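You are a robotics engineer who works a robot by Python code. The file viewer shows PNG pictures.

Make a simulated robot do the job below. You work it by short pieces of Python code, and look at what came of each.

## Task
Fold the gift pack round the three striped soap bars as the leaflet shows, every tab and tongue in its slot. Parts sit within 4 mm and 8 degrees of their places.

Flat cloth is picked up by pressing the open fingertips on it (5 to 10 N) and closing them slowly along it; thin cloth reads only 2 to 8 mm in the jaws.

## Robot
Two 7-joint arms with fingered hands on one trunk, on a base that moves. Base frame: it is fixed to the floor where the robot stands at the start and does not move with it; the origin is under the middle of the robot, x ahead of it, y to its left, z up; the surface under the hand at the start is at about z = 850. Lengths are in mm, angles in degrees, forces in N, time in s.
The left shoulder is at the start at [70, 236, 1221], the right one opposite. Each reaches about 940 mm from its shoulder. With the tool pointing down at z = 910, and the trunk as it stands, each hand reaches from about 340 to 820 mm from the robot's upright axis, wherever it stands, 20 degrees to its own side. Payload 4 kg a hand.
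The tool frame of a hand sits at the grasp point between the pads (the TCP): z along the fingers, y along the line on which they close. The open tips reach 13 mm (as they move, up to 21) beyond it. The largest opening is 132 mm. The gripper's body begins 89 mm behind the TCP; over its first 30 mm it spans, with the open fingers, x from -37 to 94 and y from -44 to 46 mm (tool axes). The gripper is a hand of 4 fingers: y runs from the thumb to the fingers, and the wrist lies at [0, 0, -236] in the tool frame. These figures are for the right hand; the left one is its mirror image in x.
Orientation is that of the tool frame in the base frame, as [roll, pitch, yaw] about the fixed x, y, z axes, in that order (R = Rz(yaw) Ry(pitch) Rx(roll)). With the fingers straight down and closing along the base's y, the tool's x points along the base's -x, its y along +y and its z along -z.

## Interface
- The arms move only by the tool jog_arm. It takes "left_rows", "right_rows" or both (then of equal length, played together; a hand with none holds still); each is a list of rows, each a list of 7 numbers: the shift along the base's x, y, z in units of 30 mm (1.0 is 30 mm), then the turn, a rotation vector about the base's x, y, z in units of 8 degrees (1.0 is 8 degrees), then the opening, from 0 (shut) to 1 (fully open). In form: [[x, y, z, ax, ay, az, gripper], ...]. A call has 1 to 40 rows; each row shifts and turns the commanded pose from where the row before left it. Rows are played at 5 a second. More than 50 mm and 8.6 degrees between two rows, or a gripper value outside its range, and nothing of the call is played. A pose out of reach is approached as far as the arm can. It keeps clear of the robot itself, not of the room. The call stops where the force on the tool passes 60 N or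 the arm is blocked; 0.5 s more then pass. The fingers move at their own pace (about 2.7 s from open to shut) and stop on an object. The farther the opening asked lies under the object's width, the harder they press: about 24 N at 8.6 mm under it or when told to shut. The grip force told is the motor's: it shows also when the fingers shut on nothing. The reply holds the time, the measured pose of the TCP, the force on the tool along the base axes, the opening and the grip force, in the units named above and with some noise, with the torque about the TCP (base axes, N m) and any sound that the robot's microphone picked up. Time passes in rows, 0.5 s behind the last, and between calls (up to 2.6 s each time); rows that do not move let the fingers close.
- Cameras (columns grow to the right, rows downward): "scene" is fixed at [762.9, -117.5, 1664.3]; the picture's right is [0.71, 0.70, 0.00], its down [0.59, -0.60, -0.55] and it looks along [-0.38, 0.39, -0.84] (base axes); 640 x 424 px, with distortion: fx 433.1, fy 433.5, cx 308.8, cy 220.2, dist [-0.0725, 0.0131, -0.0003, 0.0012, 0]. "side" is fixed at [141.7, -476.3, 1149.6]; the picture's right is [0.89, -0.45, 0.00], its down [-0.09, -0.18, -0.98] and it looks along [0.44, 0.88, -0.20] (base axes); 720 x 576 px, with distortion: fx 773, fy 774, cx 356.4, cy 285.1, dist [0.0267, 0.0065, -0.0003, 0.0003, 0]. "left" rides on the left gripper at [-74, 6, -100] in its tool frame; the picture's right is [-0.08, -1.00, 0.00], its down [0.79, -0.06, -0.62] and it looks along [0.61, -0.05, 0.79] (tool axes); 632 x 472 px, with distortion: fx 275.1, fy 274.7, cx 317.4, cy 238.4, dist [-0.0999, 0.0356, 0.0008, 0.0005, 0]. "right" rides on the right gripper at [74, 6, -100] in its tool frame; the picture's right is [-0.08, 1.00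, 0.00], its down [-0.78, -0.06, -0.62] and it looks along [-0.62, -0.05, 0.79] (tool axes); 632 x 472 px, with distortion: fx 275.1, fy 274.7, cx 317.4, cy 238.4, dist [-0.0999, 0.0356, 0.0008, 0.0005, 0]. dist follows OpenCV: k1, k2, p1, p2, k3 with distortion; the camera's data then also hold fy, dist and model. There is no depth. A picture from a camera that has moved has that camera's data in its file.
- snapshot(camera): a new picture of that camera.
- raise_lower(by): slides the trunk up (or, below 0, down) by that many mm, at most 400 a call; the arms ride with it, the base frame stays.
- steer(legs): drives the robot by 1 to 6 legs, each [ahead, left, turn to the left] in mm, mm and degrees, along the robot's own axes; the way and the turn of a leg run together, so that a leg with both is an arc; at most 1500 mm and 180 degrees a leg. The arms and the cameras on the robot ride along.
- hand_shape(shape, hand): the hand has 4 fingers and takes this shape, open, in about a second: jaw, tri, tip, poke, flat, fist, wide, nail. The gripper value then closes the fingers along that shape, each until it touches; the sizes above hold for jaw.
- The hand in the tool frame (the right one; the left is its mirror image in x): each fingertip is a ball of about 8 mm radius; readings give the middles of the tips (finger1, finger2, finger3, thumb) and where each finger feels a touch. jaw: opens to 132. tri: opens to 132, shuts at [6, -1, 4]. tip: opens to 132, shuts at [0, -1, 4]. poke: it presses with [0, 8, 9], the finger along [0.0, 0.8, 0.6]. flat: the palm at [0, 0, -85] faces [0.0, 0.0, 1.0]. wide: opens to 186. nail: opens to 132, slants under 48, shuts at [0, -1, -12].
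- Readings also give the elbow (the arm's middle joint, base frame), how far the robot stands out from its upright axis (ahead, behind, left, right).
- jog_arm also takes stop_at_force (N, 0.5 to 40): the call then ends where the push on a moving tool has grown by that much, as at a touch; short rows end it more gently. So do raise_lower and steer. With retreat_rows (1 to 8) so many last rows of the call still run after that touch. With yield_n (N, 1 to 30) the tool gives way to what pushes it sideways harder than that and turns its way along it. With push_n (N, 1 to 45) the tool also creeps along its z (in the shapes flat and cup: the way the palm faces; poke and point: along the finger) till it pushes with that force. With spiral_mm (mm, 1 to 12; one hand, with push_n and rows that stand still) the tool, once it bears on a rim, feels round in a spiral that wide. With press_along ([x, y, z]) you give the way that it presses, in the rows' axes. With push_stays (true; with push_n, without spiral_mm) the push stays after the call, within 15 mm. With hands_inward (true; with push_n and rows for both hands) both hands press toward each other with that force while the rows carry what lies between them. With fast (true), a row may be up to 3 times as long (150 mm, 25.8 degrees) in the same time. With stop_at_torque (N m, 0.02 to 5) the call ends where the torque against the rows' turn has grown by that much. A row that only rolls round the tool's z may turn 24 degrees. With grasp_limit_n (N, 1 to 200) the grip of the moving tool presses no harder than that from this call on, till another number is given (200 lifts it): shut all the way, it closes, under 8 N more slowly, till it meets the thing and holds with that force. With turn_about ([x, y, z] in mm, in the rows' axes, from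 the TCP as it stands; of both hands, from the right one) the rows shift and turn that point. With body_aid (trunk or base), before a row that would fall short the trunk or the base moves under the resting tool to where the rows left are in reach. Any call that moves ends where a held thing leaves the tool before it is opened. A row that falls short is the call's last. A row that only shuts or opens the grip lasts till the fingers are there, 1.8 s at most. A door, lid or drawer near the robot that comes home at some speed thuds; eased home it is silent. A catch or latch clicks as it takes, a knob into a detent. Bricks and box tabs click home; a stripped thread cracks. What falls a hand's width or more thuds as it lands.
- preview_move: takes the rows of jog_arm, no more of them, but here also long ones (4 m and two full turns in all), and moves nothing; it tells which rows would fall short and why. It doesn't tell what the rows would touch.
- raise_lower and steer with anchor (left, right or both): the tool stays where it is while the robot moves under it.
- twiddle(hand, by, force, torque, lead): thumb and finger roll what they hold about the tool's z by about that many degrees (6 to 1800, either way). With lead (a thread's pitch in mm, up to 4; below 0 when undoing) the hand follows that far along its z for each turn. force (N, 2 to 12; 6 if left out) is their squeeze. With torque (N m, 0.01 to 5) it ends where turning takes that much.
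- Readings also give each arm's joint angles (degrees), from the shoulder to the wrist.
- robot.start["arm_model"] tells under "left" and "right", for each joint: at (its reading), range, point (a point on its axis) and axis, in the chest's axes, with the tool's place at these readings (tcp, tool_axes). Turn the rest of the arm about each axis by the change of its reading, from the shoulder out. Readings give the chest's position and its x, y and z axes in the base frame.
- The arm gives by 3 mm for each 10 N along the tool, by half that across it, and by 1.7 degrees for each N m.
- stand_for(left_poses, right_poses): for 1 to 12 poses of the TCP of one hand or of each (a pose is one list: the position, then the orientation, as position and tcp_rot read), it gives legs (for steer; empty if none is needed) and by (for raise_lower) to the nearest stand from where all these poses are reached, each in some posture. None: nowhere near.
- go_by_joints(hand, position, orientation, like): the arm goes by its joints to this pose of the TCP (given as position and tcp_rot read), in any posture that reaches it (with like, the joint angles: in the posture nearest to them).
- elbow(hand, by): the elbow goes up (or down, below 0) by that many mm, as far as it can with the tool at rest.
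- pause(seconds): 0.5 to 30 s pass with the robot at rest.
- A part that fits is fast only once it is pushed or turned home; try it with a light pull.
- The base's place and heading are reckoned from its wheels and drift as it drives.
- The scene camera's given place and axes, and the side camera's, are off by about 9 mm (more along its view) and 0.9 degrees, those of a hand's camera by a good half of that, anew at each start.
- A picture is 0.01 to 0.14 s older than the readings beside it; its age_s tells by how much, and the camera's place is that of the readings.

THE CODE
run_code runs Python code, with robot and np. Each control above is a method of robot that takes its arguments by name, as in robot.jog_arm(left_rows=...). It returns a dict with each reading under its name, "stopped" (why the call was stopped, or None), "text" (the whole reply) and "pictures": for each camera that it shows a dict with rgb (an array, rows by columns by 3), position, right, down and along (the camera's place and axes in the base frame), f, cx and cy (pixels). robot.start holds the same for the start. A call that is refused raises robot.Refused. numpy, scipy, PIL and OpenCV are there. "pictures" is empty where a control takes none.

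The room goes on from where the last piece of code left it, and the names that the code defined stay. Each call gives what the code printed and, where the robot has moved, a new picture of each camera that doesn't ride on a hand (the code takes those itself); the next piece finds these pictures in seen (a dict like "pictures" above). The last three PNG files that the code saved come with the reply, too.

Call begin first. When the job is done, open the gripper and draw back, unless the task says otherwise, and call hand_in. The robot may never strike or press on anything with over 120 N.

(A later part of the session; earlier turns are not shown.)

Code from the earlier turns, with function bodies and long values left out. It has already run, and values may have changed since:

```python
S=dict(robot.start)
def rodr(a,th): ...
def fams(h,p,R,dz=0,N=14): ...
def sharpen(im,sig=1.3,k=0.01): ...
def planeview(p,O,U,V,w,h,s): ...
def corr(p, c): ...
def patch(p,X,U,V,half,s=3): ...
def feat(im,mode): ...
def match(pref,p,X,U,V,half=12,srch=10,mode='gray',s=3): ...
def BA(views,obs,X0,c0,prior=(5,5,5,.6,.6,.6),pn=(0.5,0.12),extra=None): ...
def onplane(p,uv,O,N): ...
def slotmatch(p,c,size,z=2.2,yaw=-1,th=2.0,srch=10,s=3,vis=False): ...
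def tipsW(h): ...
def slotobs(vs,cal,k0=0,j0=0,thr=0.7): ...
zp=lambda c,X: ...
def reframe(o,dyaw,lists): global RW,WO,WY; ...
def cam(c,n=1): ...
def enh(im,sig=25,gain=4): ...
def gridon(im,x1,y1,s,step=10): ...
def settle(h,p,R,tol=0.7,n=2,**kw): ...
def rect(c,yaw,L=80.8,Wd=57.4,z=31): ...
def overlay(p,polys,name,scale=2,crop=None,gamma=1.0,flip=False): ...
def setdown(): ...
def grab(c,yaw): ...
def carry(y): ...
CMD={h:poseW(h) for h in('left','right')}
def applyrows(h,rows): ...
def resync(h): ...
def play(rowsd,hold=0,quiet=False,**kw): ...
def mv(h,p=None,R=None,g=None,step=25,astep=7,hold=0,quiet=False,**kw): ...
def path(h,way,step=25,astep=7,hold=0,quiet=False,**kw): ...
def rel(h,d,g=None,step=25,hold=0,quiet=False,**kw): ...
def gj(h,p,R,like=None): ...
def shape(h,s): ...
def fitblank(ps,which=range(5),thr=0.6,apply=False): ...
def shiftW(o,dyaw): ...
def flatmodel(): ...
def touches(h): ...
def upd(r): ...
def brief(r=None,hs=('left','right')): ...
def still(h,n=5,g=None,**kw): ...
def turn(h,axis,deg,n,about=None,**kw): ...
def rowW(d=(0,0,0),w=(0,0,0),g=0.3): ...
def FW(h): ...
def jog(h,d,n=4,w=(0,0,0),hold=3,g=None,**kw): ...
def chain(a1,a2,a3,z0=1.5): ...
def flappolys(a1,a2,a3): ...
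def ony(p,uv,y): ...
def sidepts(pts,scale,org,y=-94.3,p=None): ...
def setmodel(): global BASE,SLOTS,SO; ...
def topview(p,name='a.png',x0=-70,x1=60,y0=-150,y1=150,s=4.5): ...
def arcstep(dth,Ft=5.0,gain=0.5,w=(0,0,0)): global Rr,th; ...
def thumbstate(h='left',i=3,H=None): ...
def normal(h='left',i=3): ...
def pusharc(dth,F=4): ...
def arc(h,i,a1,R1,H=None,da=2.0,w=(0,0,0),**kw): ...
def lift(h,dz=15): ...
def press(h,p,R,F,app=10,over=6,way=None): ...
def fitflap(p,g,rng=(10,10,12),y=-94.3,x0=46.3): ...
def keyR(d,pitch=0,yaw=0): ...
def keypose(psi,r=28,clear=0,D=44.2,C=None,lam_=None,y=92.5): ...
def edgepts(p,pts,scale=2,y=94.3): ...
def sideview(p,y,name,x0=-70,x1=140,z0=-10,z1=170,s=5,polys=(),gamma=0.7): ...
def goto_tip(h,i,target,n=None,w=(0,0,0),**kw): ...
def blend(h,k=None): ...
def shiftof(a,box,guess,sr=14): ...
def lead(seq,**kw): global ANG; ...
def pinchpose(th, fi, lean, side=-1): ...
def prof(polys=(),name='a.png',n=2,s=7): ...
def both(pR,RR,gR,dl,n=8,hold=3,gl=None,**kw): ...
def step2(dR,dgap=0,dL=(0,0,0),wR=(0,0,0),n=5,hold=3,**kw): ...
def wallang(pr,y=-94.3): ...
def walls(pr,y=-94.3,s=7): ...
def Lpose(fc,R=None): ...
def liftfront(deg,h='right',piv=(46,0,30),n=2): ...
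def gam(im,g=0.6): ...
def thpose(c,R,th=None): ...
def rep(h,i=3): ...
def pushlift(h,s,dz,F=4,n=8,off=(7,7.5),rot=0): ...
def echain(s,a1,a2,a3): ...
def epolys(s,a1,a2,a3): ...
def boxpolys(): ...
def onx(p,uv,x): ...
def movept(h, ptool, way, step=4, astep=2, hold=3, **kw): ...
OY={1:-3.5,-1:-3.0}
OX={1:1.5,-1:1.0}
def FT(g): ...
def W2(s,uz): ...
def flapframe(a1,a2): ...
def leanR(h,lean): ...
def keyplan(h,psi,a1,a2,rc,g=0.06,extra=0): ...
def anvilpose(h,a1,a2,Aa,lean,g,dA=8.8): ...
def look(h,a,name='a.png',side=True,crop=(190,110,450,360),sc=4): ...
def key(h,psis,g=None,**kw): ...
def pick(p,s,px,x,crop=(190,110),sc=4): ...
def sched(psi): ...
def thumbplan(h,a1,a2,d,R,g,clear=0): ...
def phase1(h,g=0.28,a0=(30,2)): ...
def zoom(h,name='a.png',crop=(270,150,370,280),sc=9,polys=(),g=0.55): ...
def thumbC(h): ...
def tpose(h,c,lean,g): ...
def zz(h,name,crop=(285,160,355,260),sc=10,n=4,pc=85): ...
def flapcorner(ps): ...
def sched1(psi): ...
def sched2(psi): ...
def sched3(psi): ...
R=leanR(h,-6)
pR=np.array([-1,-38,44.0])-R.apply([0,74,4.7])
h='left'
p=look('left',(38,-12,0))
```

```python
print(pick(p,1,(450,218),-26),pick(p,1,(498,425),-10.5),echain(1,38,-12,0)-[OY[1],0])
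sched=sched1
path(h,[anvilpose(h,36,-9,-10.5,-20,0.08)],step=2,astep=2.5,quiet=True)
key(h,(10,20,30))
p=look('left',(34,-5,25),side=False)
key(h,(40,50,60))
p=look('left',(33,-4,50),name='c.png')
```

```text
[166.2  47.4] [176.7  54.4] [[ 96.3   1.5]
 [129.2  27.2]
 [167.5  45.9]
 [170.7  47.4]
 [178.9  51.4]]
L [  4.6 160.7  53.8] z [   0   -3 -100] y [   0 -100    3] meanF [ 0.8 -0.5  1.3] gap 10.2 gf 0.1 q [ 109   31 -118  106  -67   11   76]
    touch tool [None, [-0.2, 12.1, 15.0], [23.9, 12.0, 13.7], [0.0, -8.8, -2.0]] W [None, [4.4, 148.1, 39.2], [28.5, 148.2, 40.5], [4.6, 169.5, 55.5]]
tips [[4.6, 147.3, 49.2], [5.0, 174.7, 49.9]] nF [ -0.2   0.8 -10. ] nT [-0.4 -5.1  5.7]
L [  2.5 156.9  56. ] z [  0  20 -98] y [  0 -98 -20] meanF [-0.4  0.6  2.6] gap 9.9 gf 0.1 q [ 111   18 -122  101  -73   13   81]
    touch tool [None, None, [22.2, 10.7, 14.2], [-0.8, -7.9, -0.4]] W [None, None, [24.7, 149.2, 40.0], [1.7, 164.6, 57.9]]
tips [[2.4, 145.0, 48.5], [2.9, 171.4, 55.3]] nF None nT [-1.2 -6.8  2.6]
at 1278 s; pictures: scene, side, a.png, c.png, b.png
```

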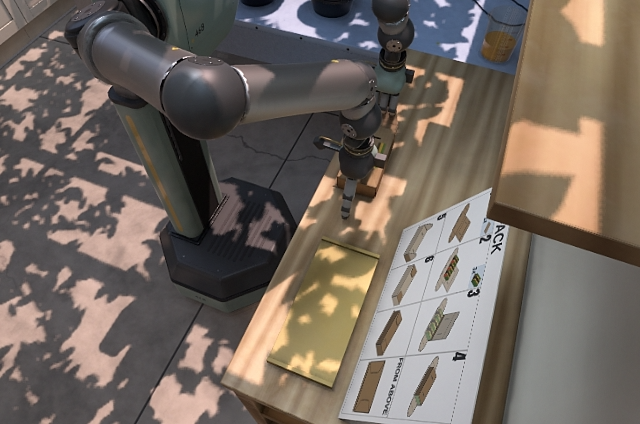

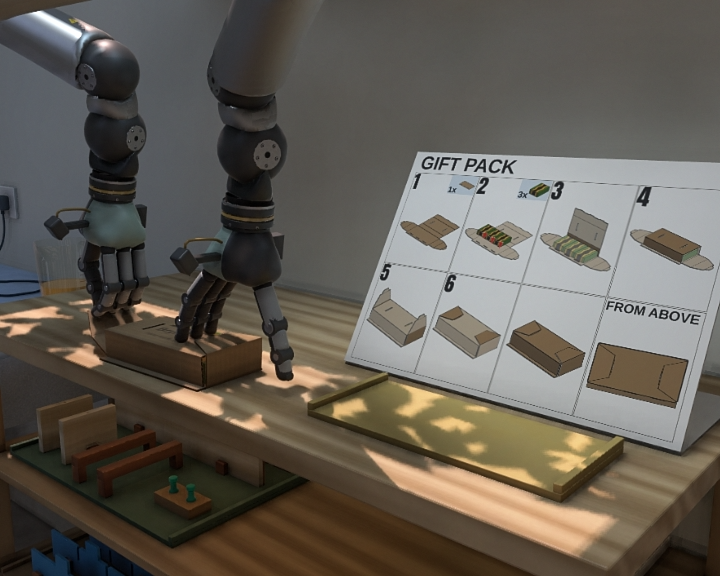

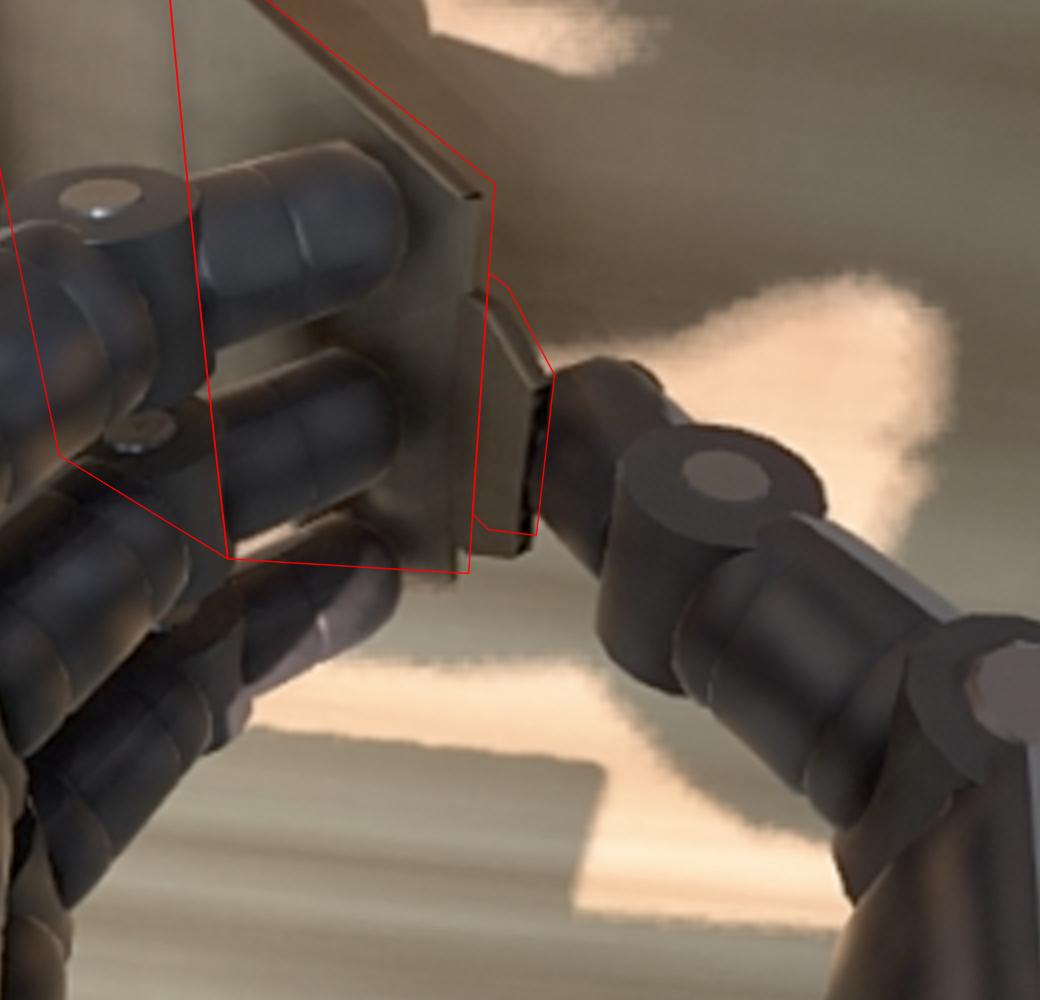

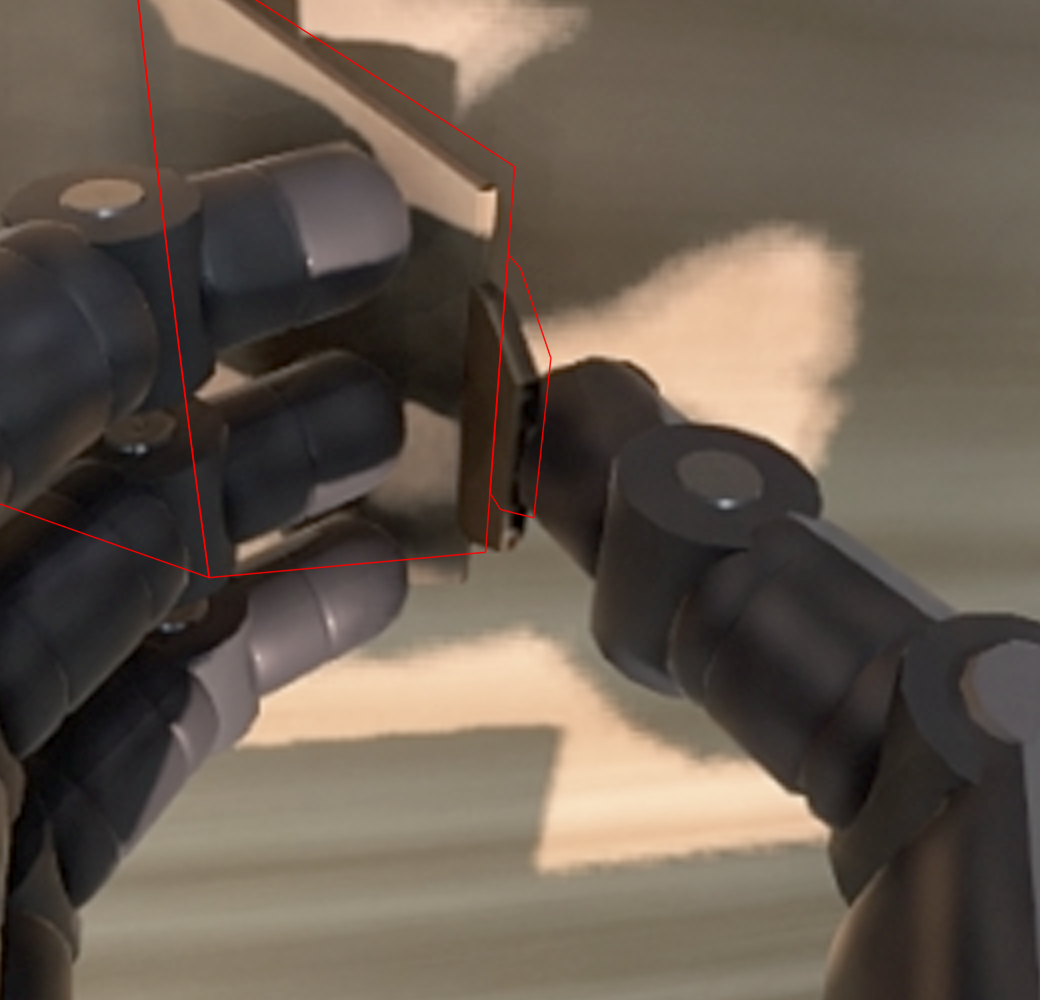

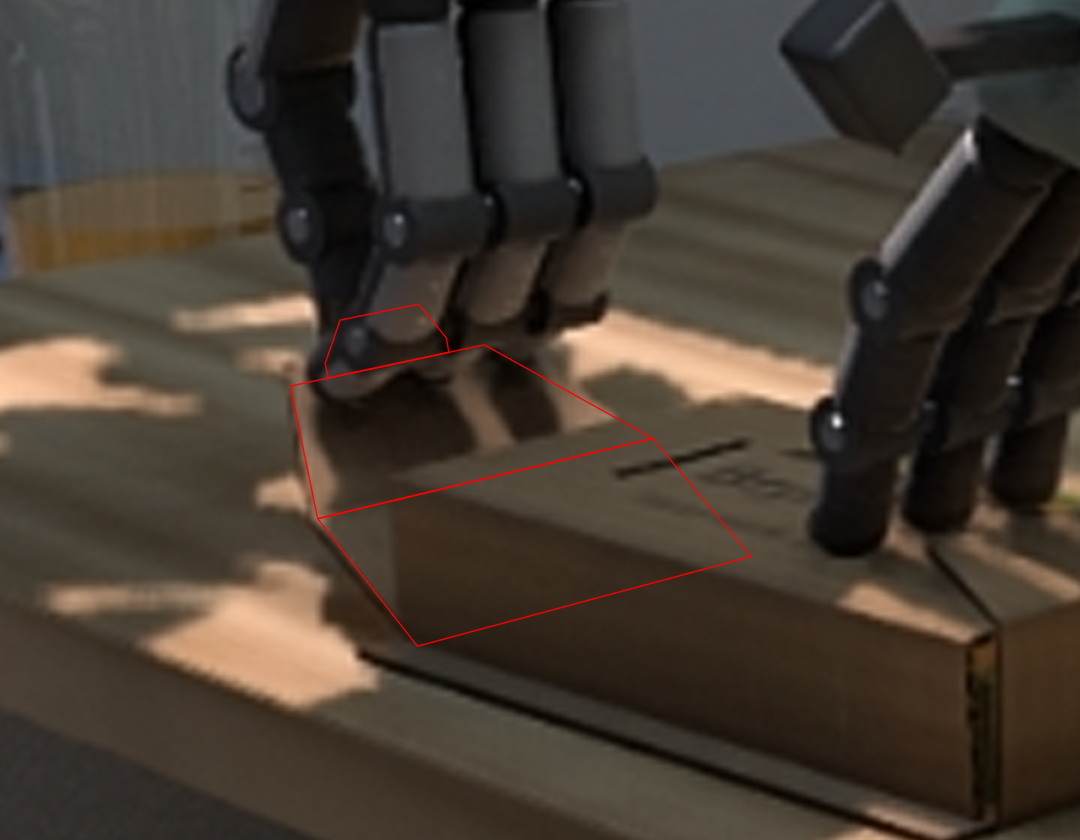

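```python
print(pick(p,1,(487,187),-26),pick(p,1,(530,385),-10.5))
resync(h); sched=sched2
key(h,(55,65,75,85))
p=look('left',(28,7.5,78))
```

```text
[164.8  50.3] [167.8  62.3]
L [  3.8 151.1  54.8] z [  0  46 -89] y [  0 -89 -46] meanF [-0.6  2.1  2.7] gap 11.3 gf 0.1 q [ 113   -2 -132   92  -76   22   84]
    touch tool [None, None, [24.0, 12.6, 14.0], [0.1, -6.6, 2.8]] W [None, None, [27.7, 146.4, 36.5], [3.9, 158.2, 55.4]]
tips [[3.7, 141.7, 44.2], [4.2, 165.2, 58.3]] nF None nT [-0.3 -7.  -2.9]
at 1280 s; pictures: scene, side, a.png, b.png
```

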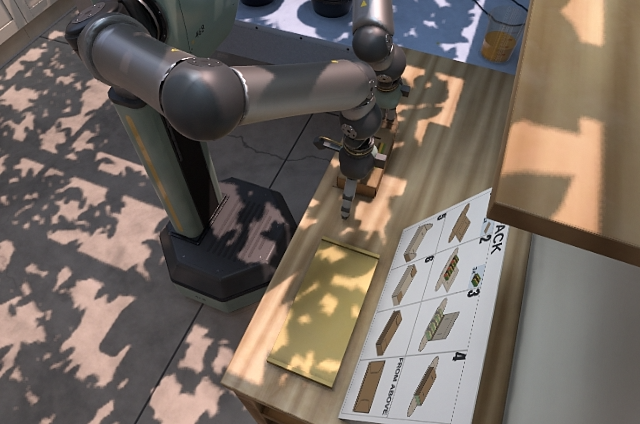

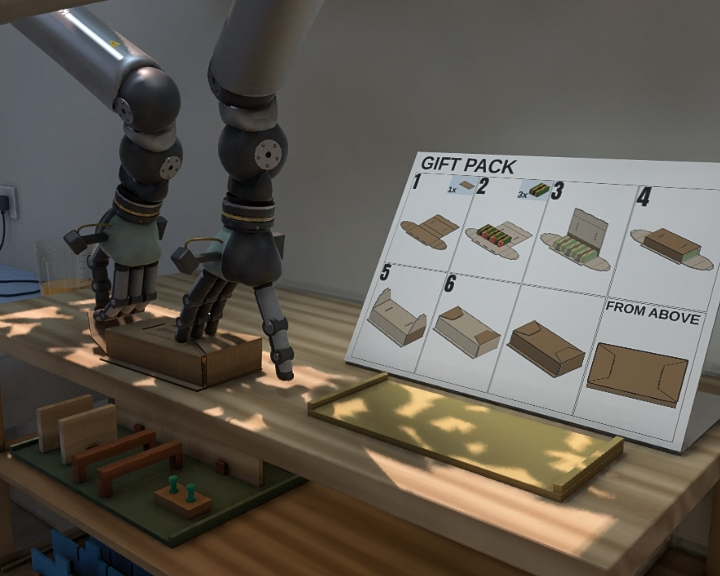

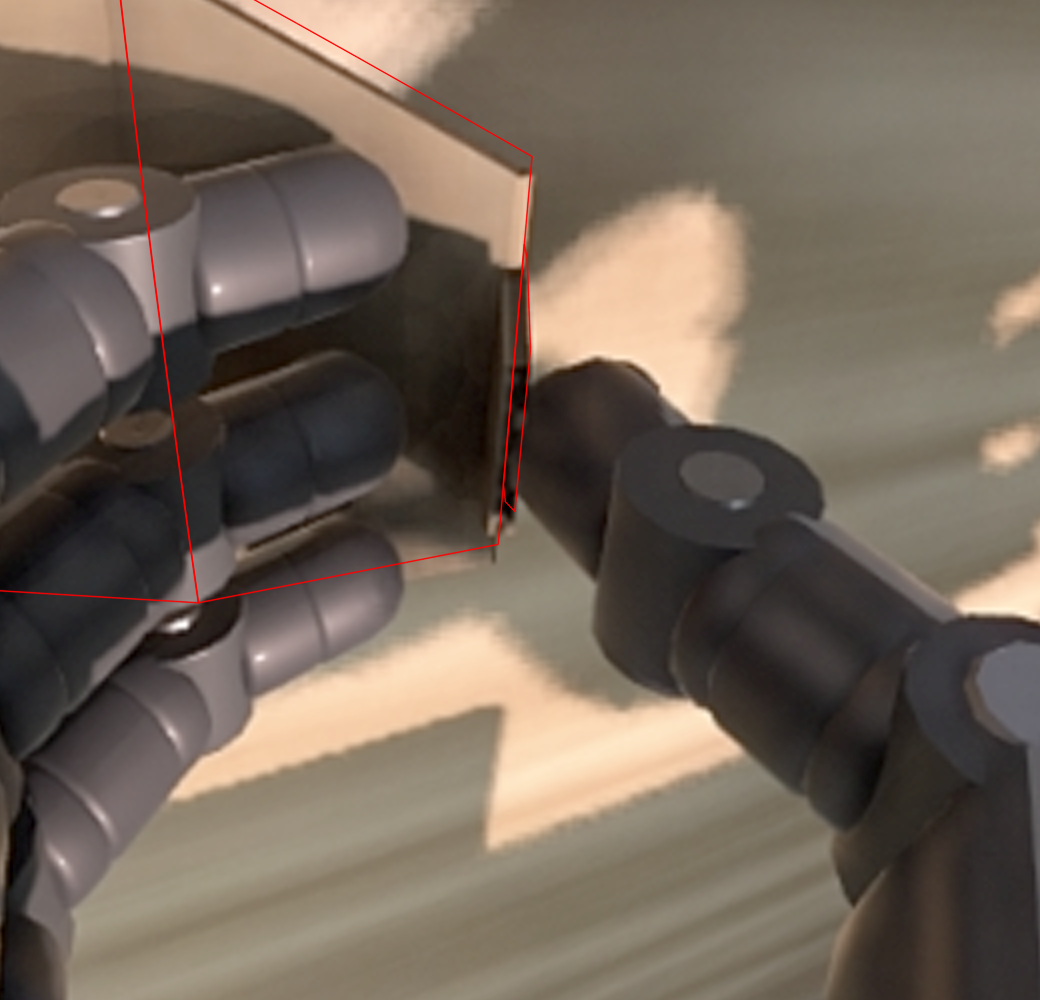

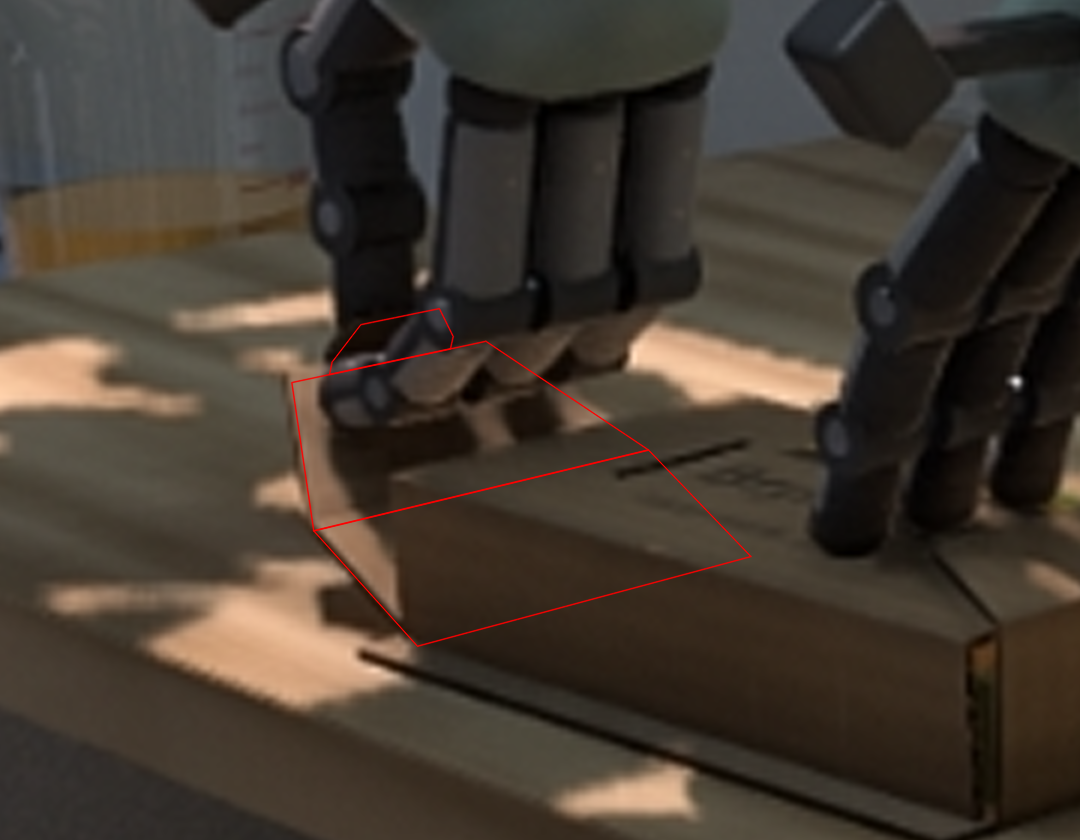

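```python
sched=sched3
key(h,(95,105,115))
p=look('left',(23.5,7.7,106),side=False)
key(h,(125,134))
p=look('left',(20.6,8.2,125),name='c.png')
```

```text
L [  4.4 149.3  48.2] z [  0  52 -85] y [  0 -85 -52] meanF [-0.3  2.3  2.8] gap 11.4 gf 0.0 q [ 112   -6 -135   89  -77   24   84]
    touch tool [None, [2.6, 12.1, 15.0], [24.7, 14.6, 15.6], [0.4, -6.9, 5.7]] W [None, [6.9, 146.7, 29.1], [29.0, 144.9, 27.2], [4.8, 158.1, 46.9]]
tips [[3.8, 140.9, 36.4], [4.9, 163.6, 53.7]] nF [ 3.1  5.9 -7.3] nT [-0.1 -5.5 -6.7]
L [  3.  147.   42.2] z [  0  51 -86] y [  0 -86 -51] meanF [0.8 2.8 2.8] gap 11.2 gf 0.1 q [ 112   -6 -134   89  -76   23   85]
    touch tool [None, None, [25.6, 11.7, 14.3], [-0.3, -8.8, 7.3]] W [None, None, [28.6, 144.3, 23.8], [2.7, 158.3, 40.4]]
tips [[3.4, 138.8, 31.6], [2.9, 162.2, 46.5]] nF None nT [-0.2 -3.9 -6.1]
at 1285 s; pictures: scene, side, a.png, c.png, b.png
```

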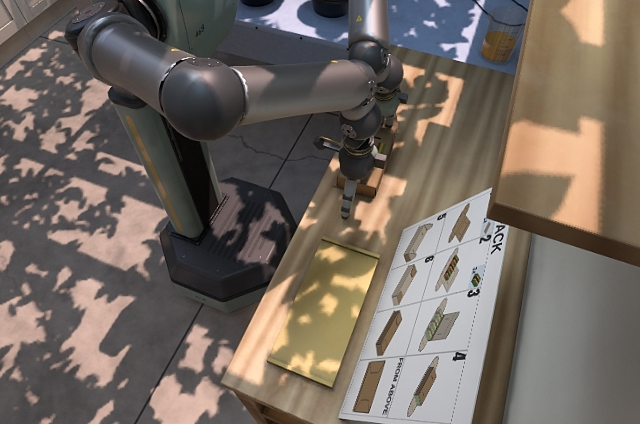

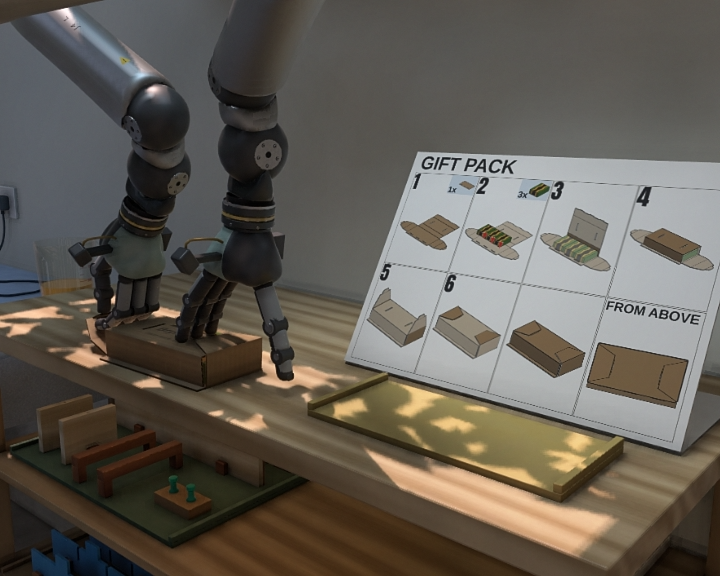

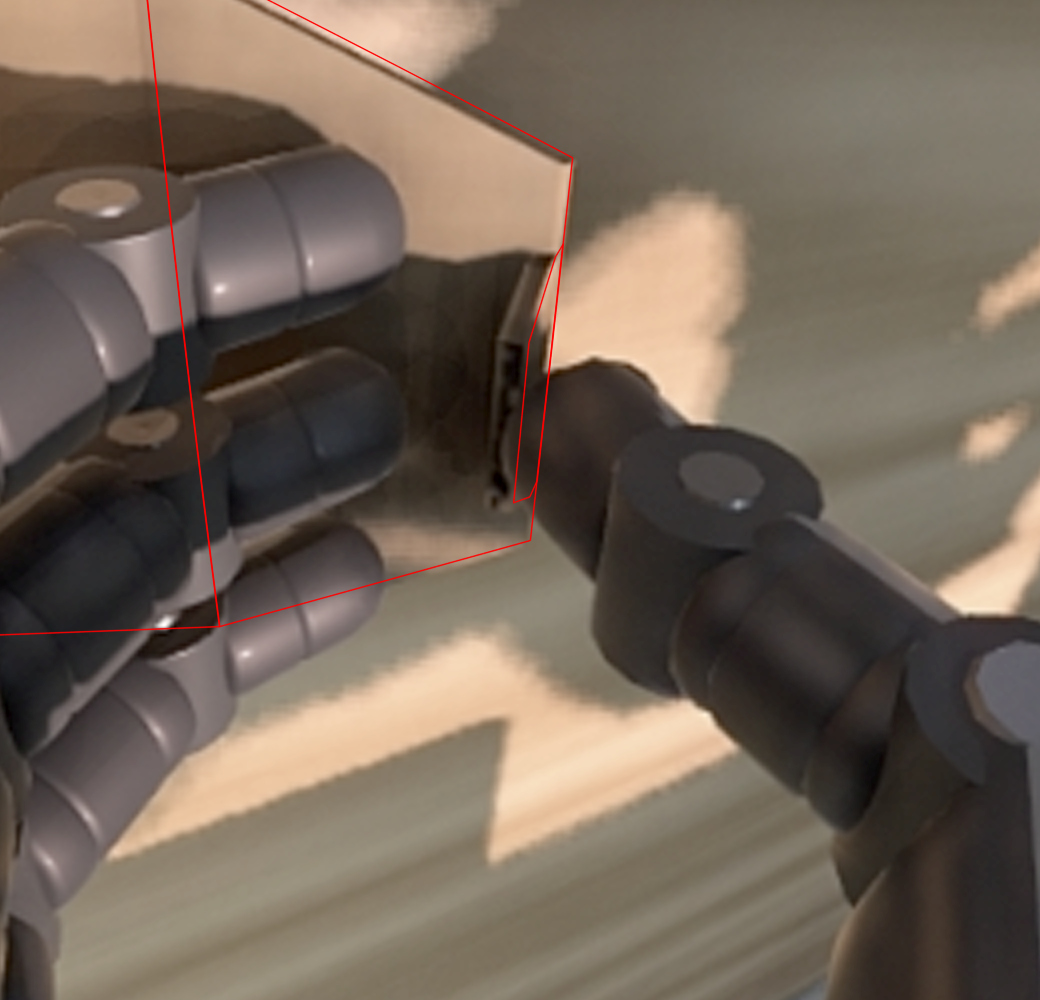

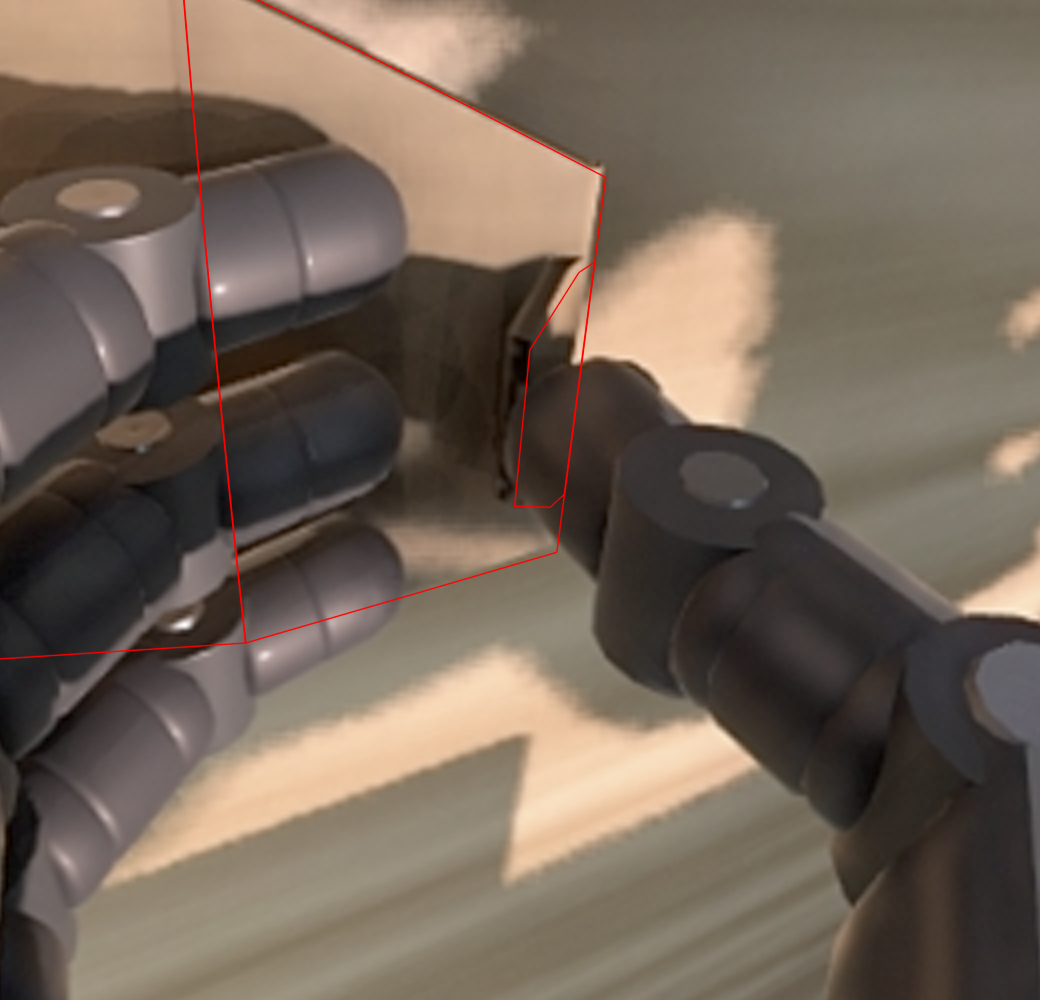

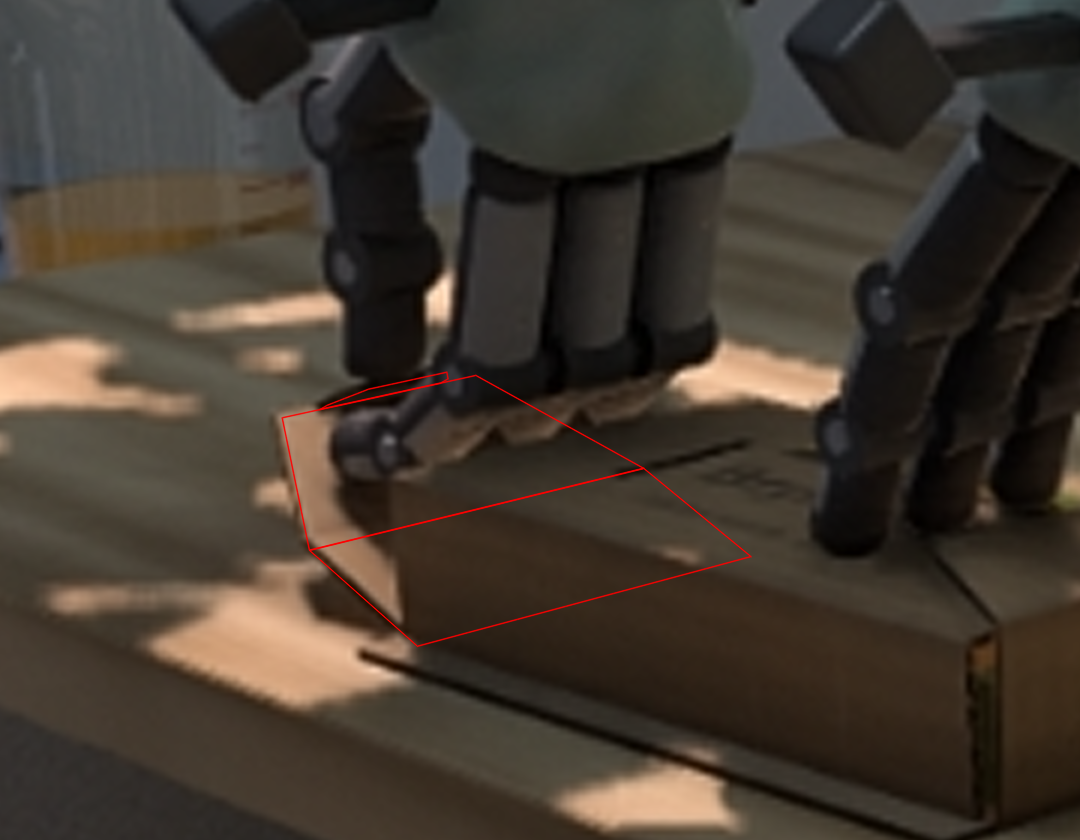

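```python
key(h,(140,145))
p=look('left',(19,8.5,136))
```

```text
L [  4.  145.8  40.7] z [  0  48 -88] y [  0 -88 -48] meanF [-0.5  0.8  0.9] gap 11.3 gf 0.1 q [ 112   -4 -134   90  -75   22   85]
    touch tool [None, None, None, [-0.1, -14.6, 12.7]] W [None, None, None, [3.9, 164.7, 36.6]]
tips [[4.4, 137.2, 30.4], [3.3, 159.8, 44.9]] nF None nT [ 0.6  4.9 -8.4]
at 1287 s; pictures: scene, side, a.png, b.png
```

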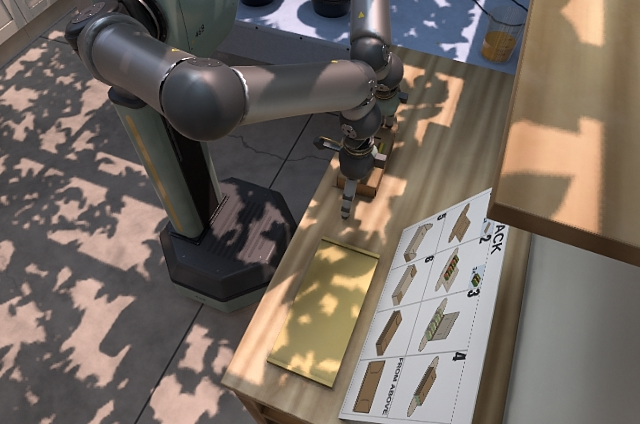

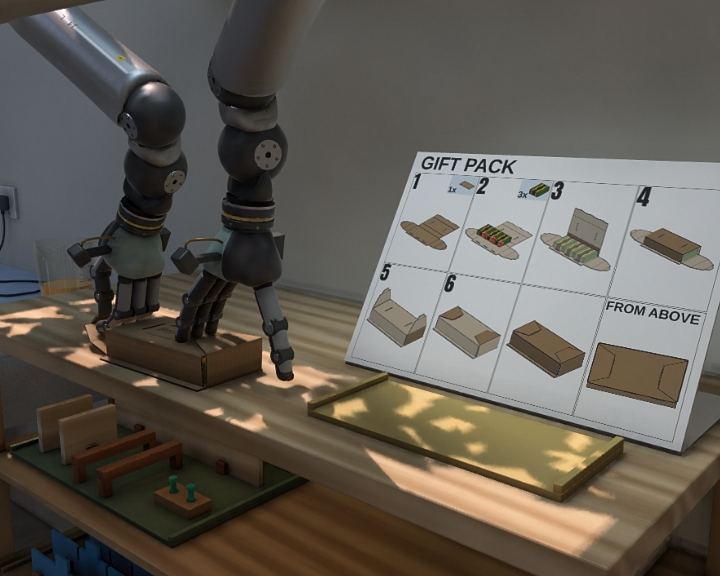

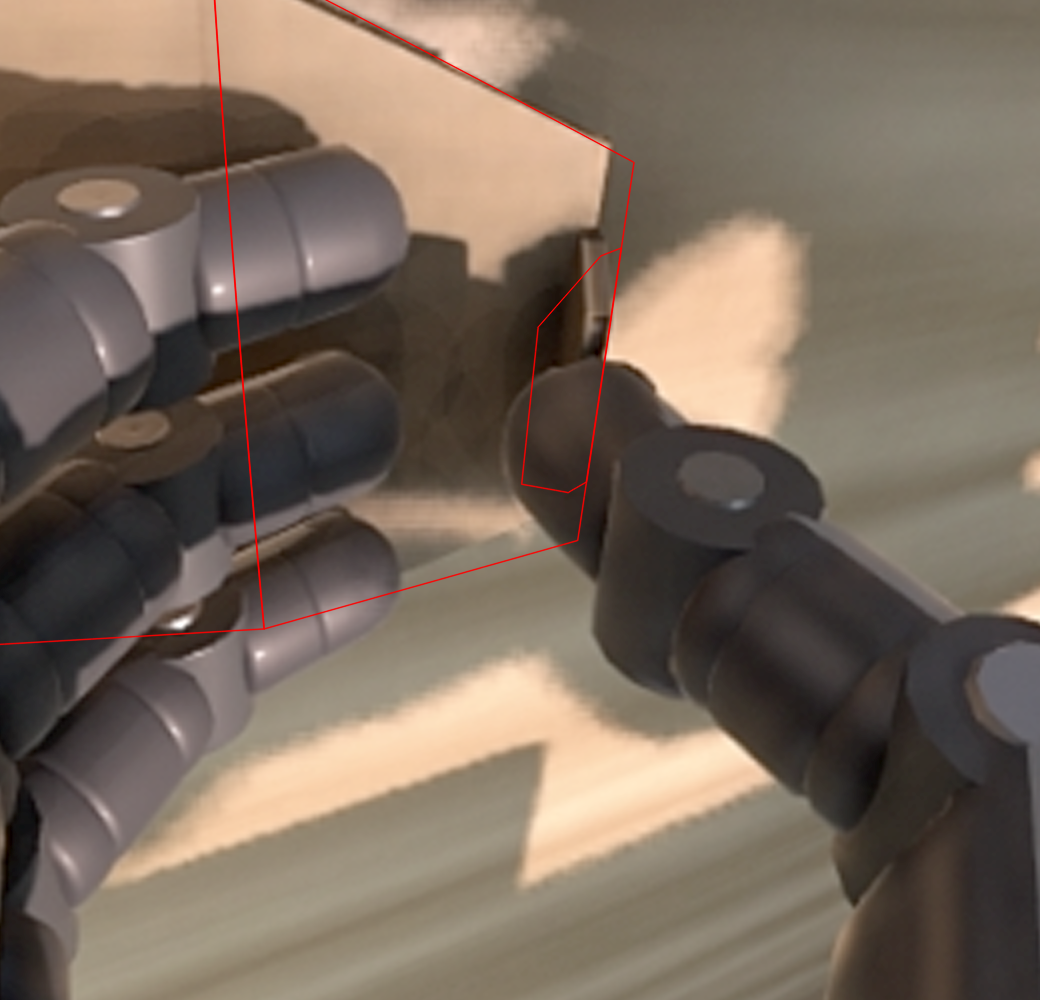

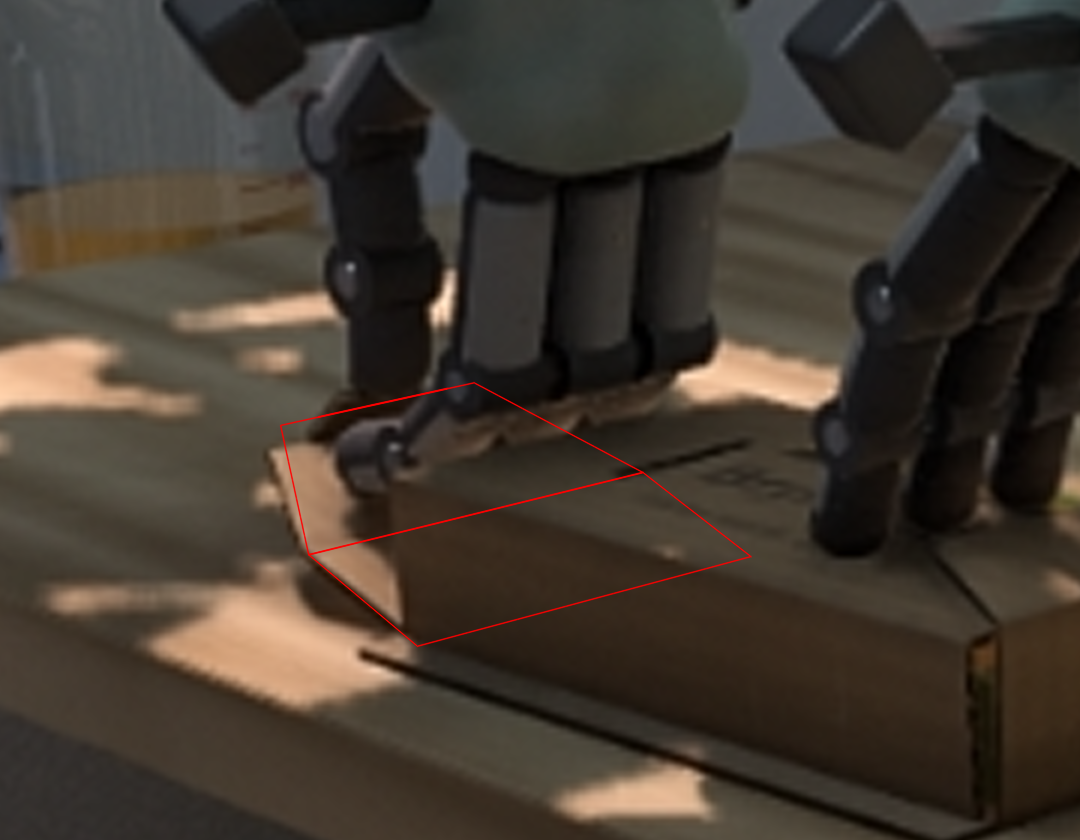

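```python
resync(h)
jog(h,(0,2,30),n=12,hold=2); print(tipsW(h)[[1,3]].round(1))
p0,R0=CMD[h]
mv(h,[3,160,85],leanR(h,15),step=5,astep=3,hold=3)
p=look('left',(30,2,92),crop=(190,60,450,310))
```

```text
L [  3.2 148.7  69.6] z [  0  48 -88] y [  0 -88 -48] meanF [-0.1  0.  -0.1] gap 11.3 gf 0.1 q [ 116   -4 -134   93  -74   25   85]
[[  3.6 140.1  59.3]
 [  2.5 162.7  73.8]]
L [  3.8 160.9  85.6] z [  0  26 -97] y [  0 -97 -26] meanF [-0.  -0.1 -0.1] gap 11.3 gf 0.0 q [ 121   11 -131  103  -66   22   84]
at 1292 s; pictures: scene, side, a.png, b.png
```

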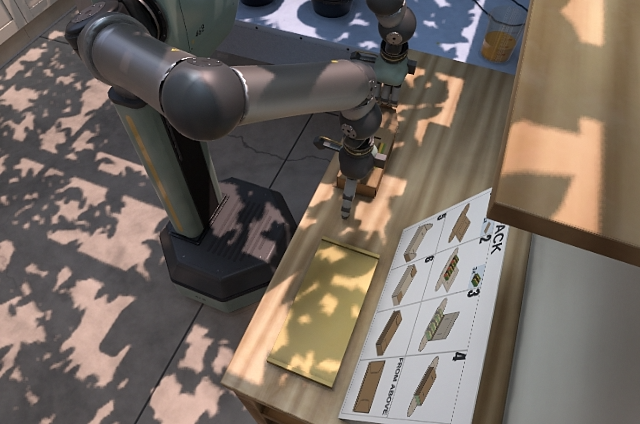

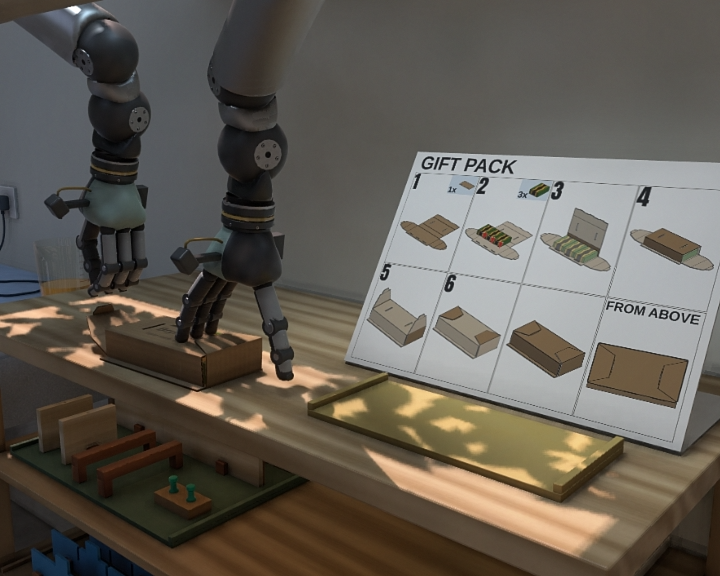

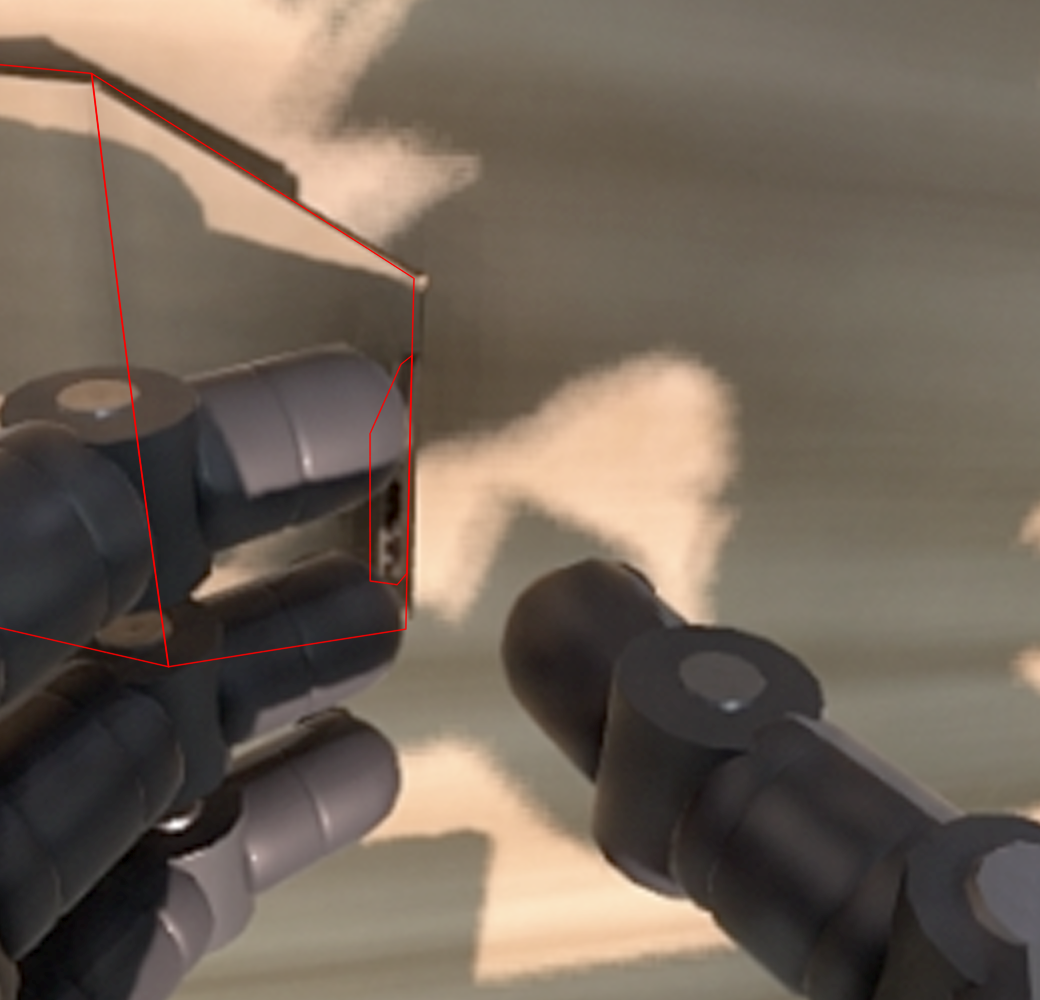

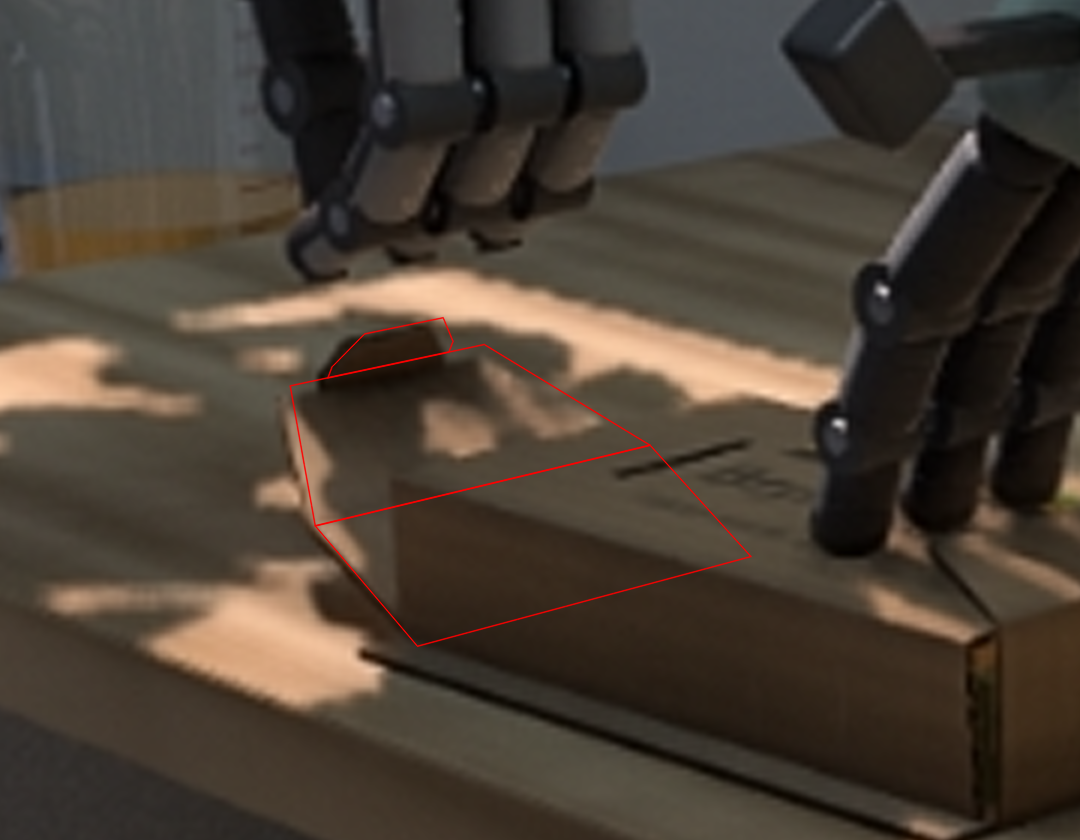

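```python
mv(h,[3,160,80],leanR(h,15),g=0.4,step=5,astep=3,hold=7)
pA=cam(h,4); overlay(pA,[],'a.png',10,crop=(260,120,360,250),gamma=0.6)
mv(h,[3,175,75],leanR(h,-25),g=0.4,step=5,astep=4,hold=4)
pB=cam(h,4); overlay(pB,[],'b.png',10,crop=(260,120,360,250),gamma=0.6)
overlay(pB,epolys(1,30,0,88),'c.png',4,crop=(190,60,450,310),gamma=0.6)
```

```text
L [  2.6 160.8  78.2] z [  0  26 -97] y [  0 -97 -26] meanF [-0.  -0.1 -0.2] gap 52.4 gf 0.1 q [ 120   11 -131  102  -66   21   85]
L [  3.1 175.4  75.1] z [  0 -42 -91] y [  0 -91  42] meanF [ 0.4  0.  -0.1] gap 52.7 gf 0.1 q [ 112   50 -123  110  -47   19   65]
at 1298 s; pictures: scene, side, a.png, b.png, c.png
```

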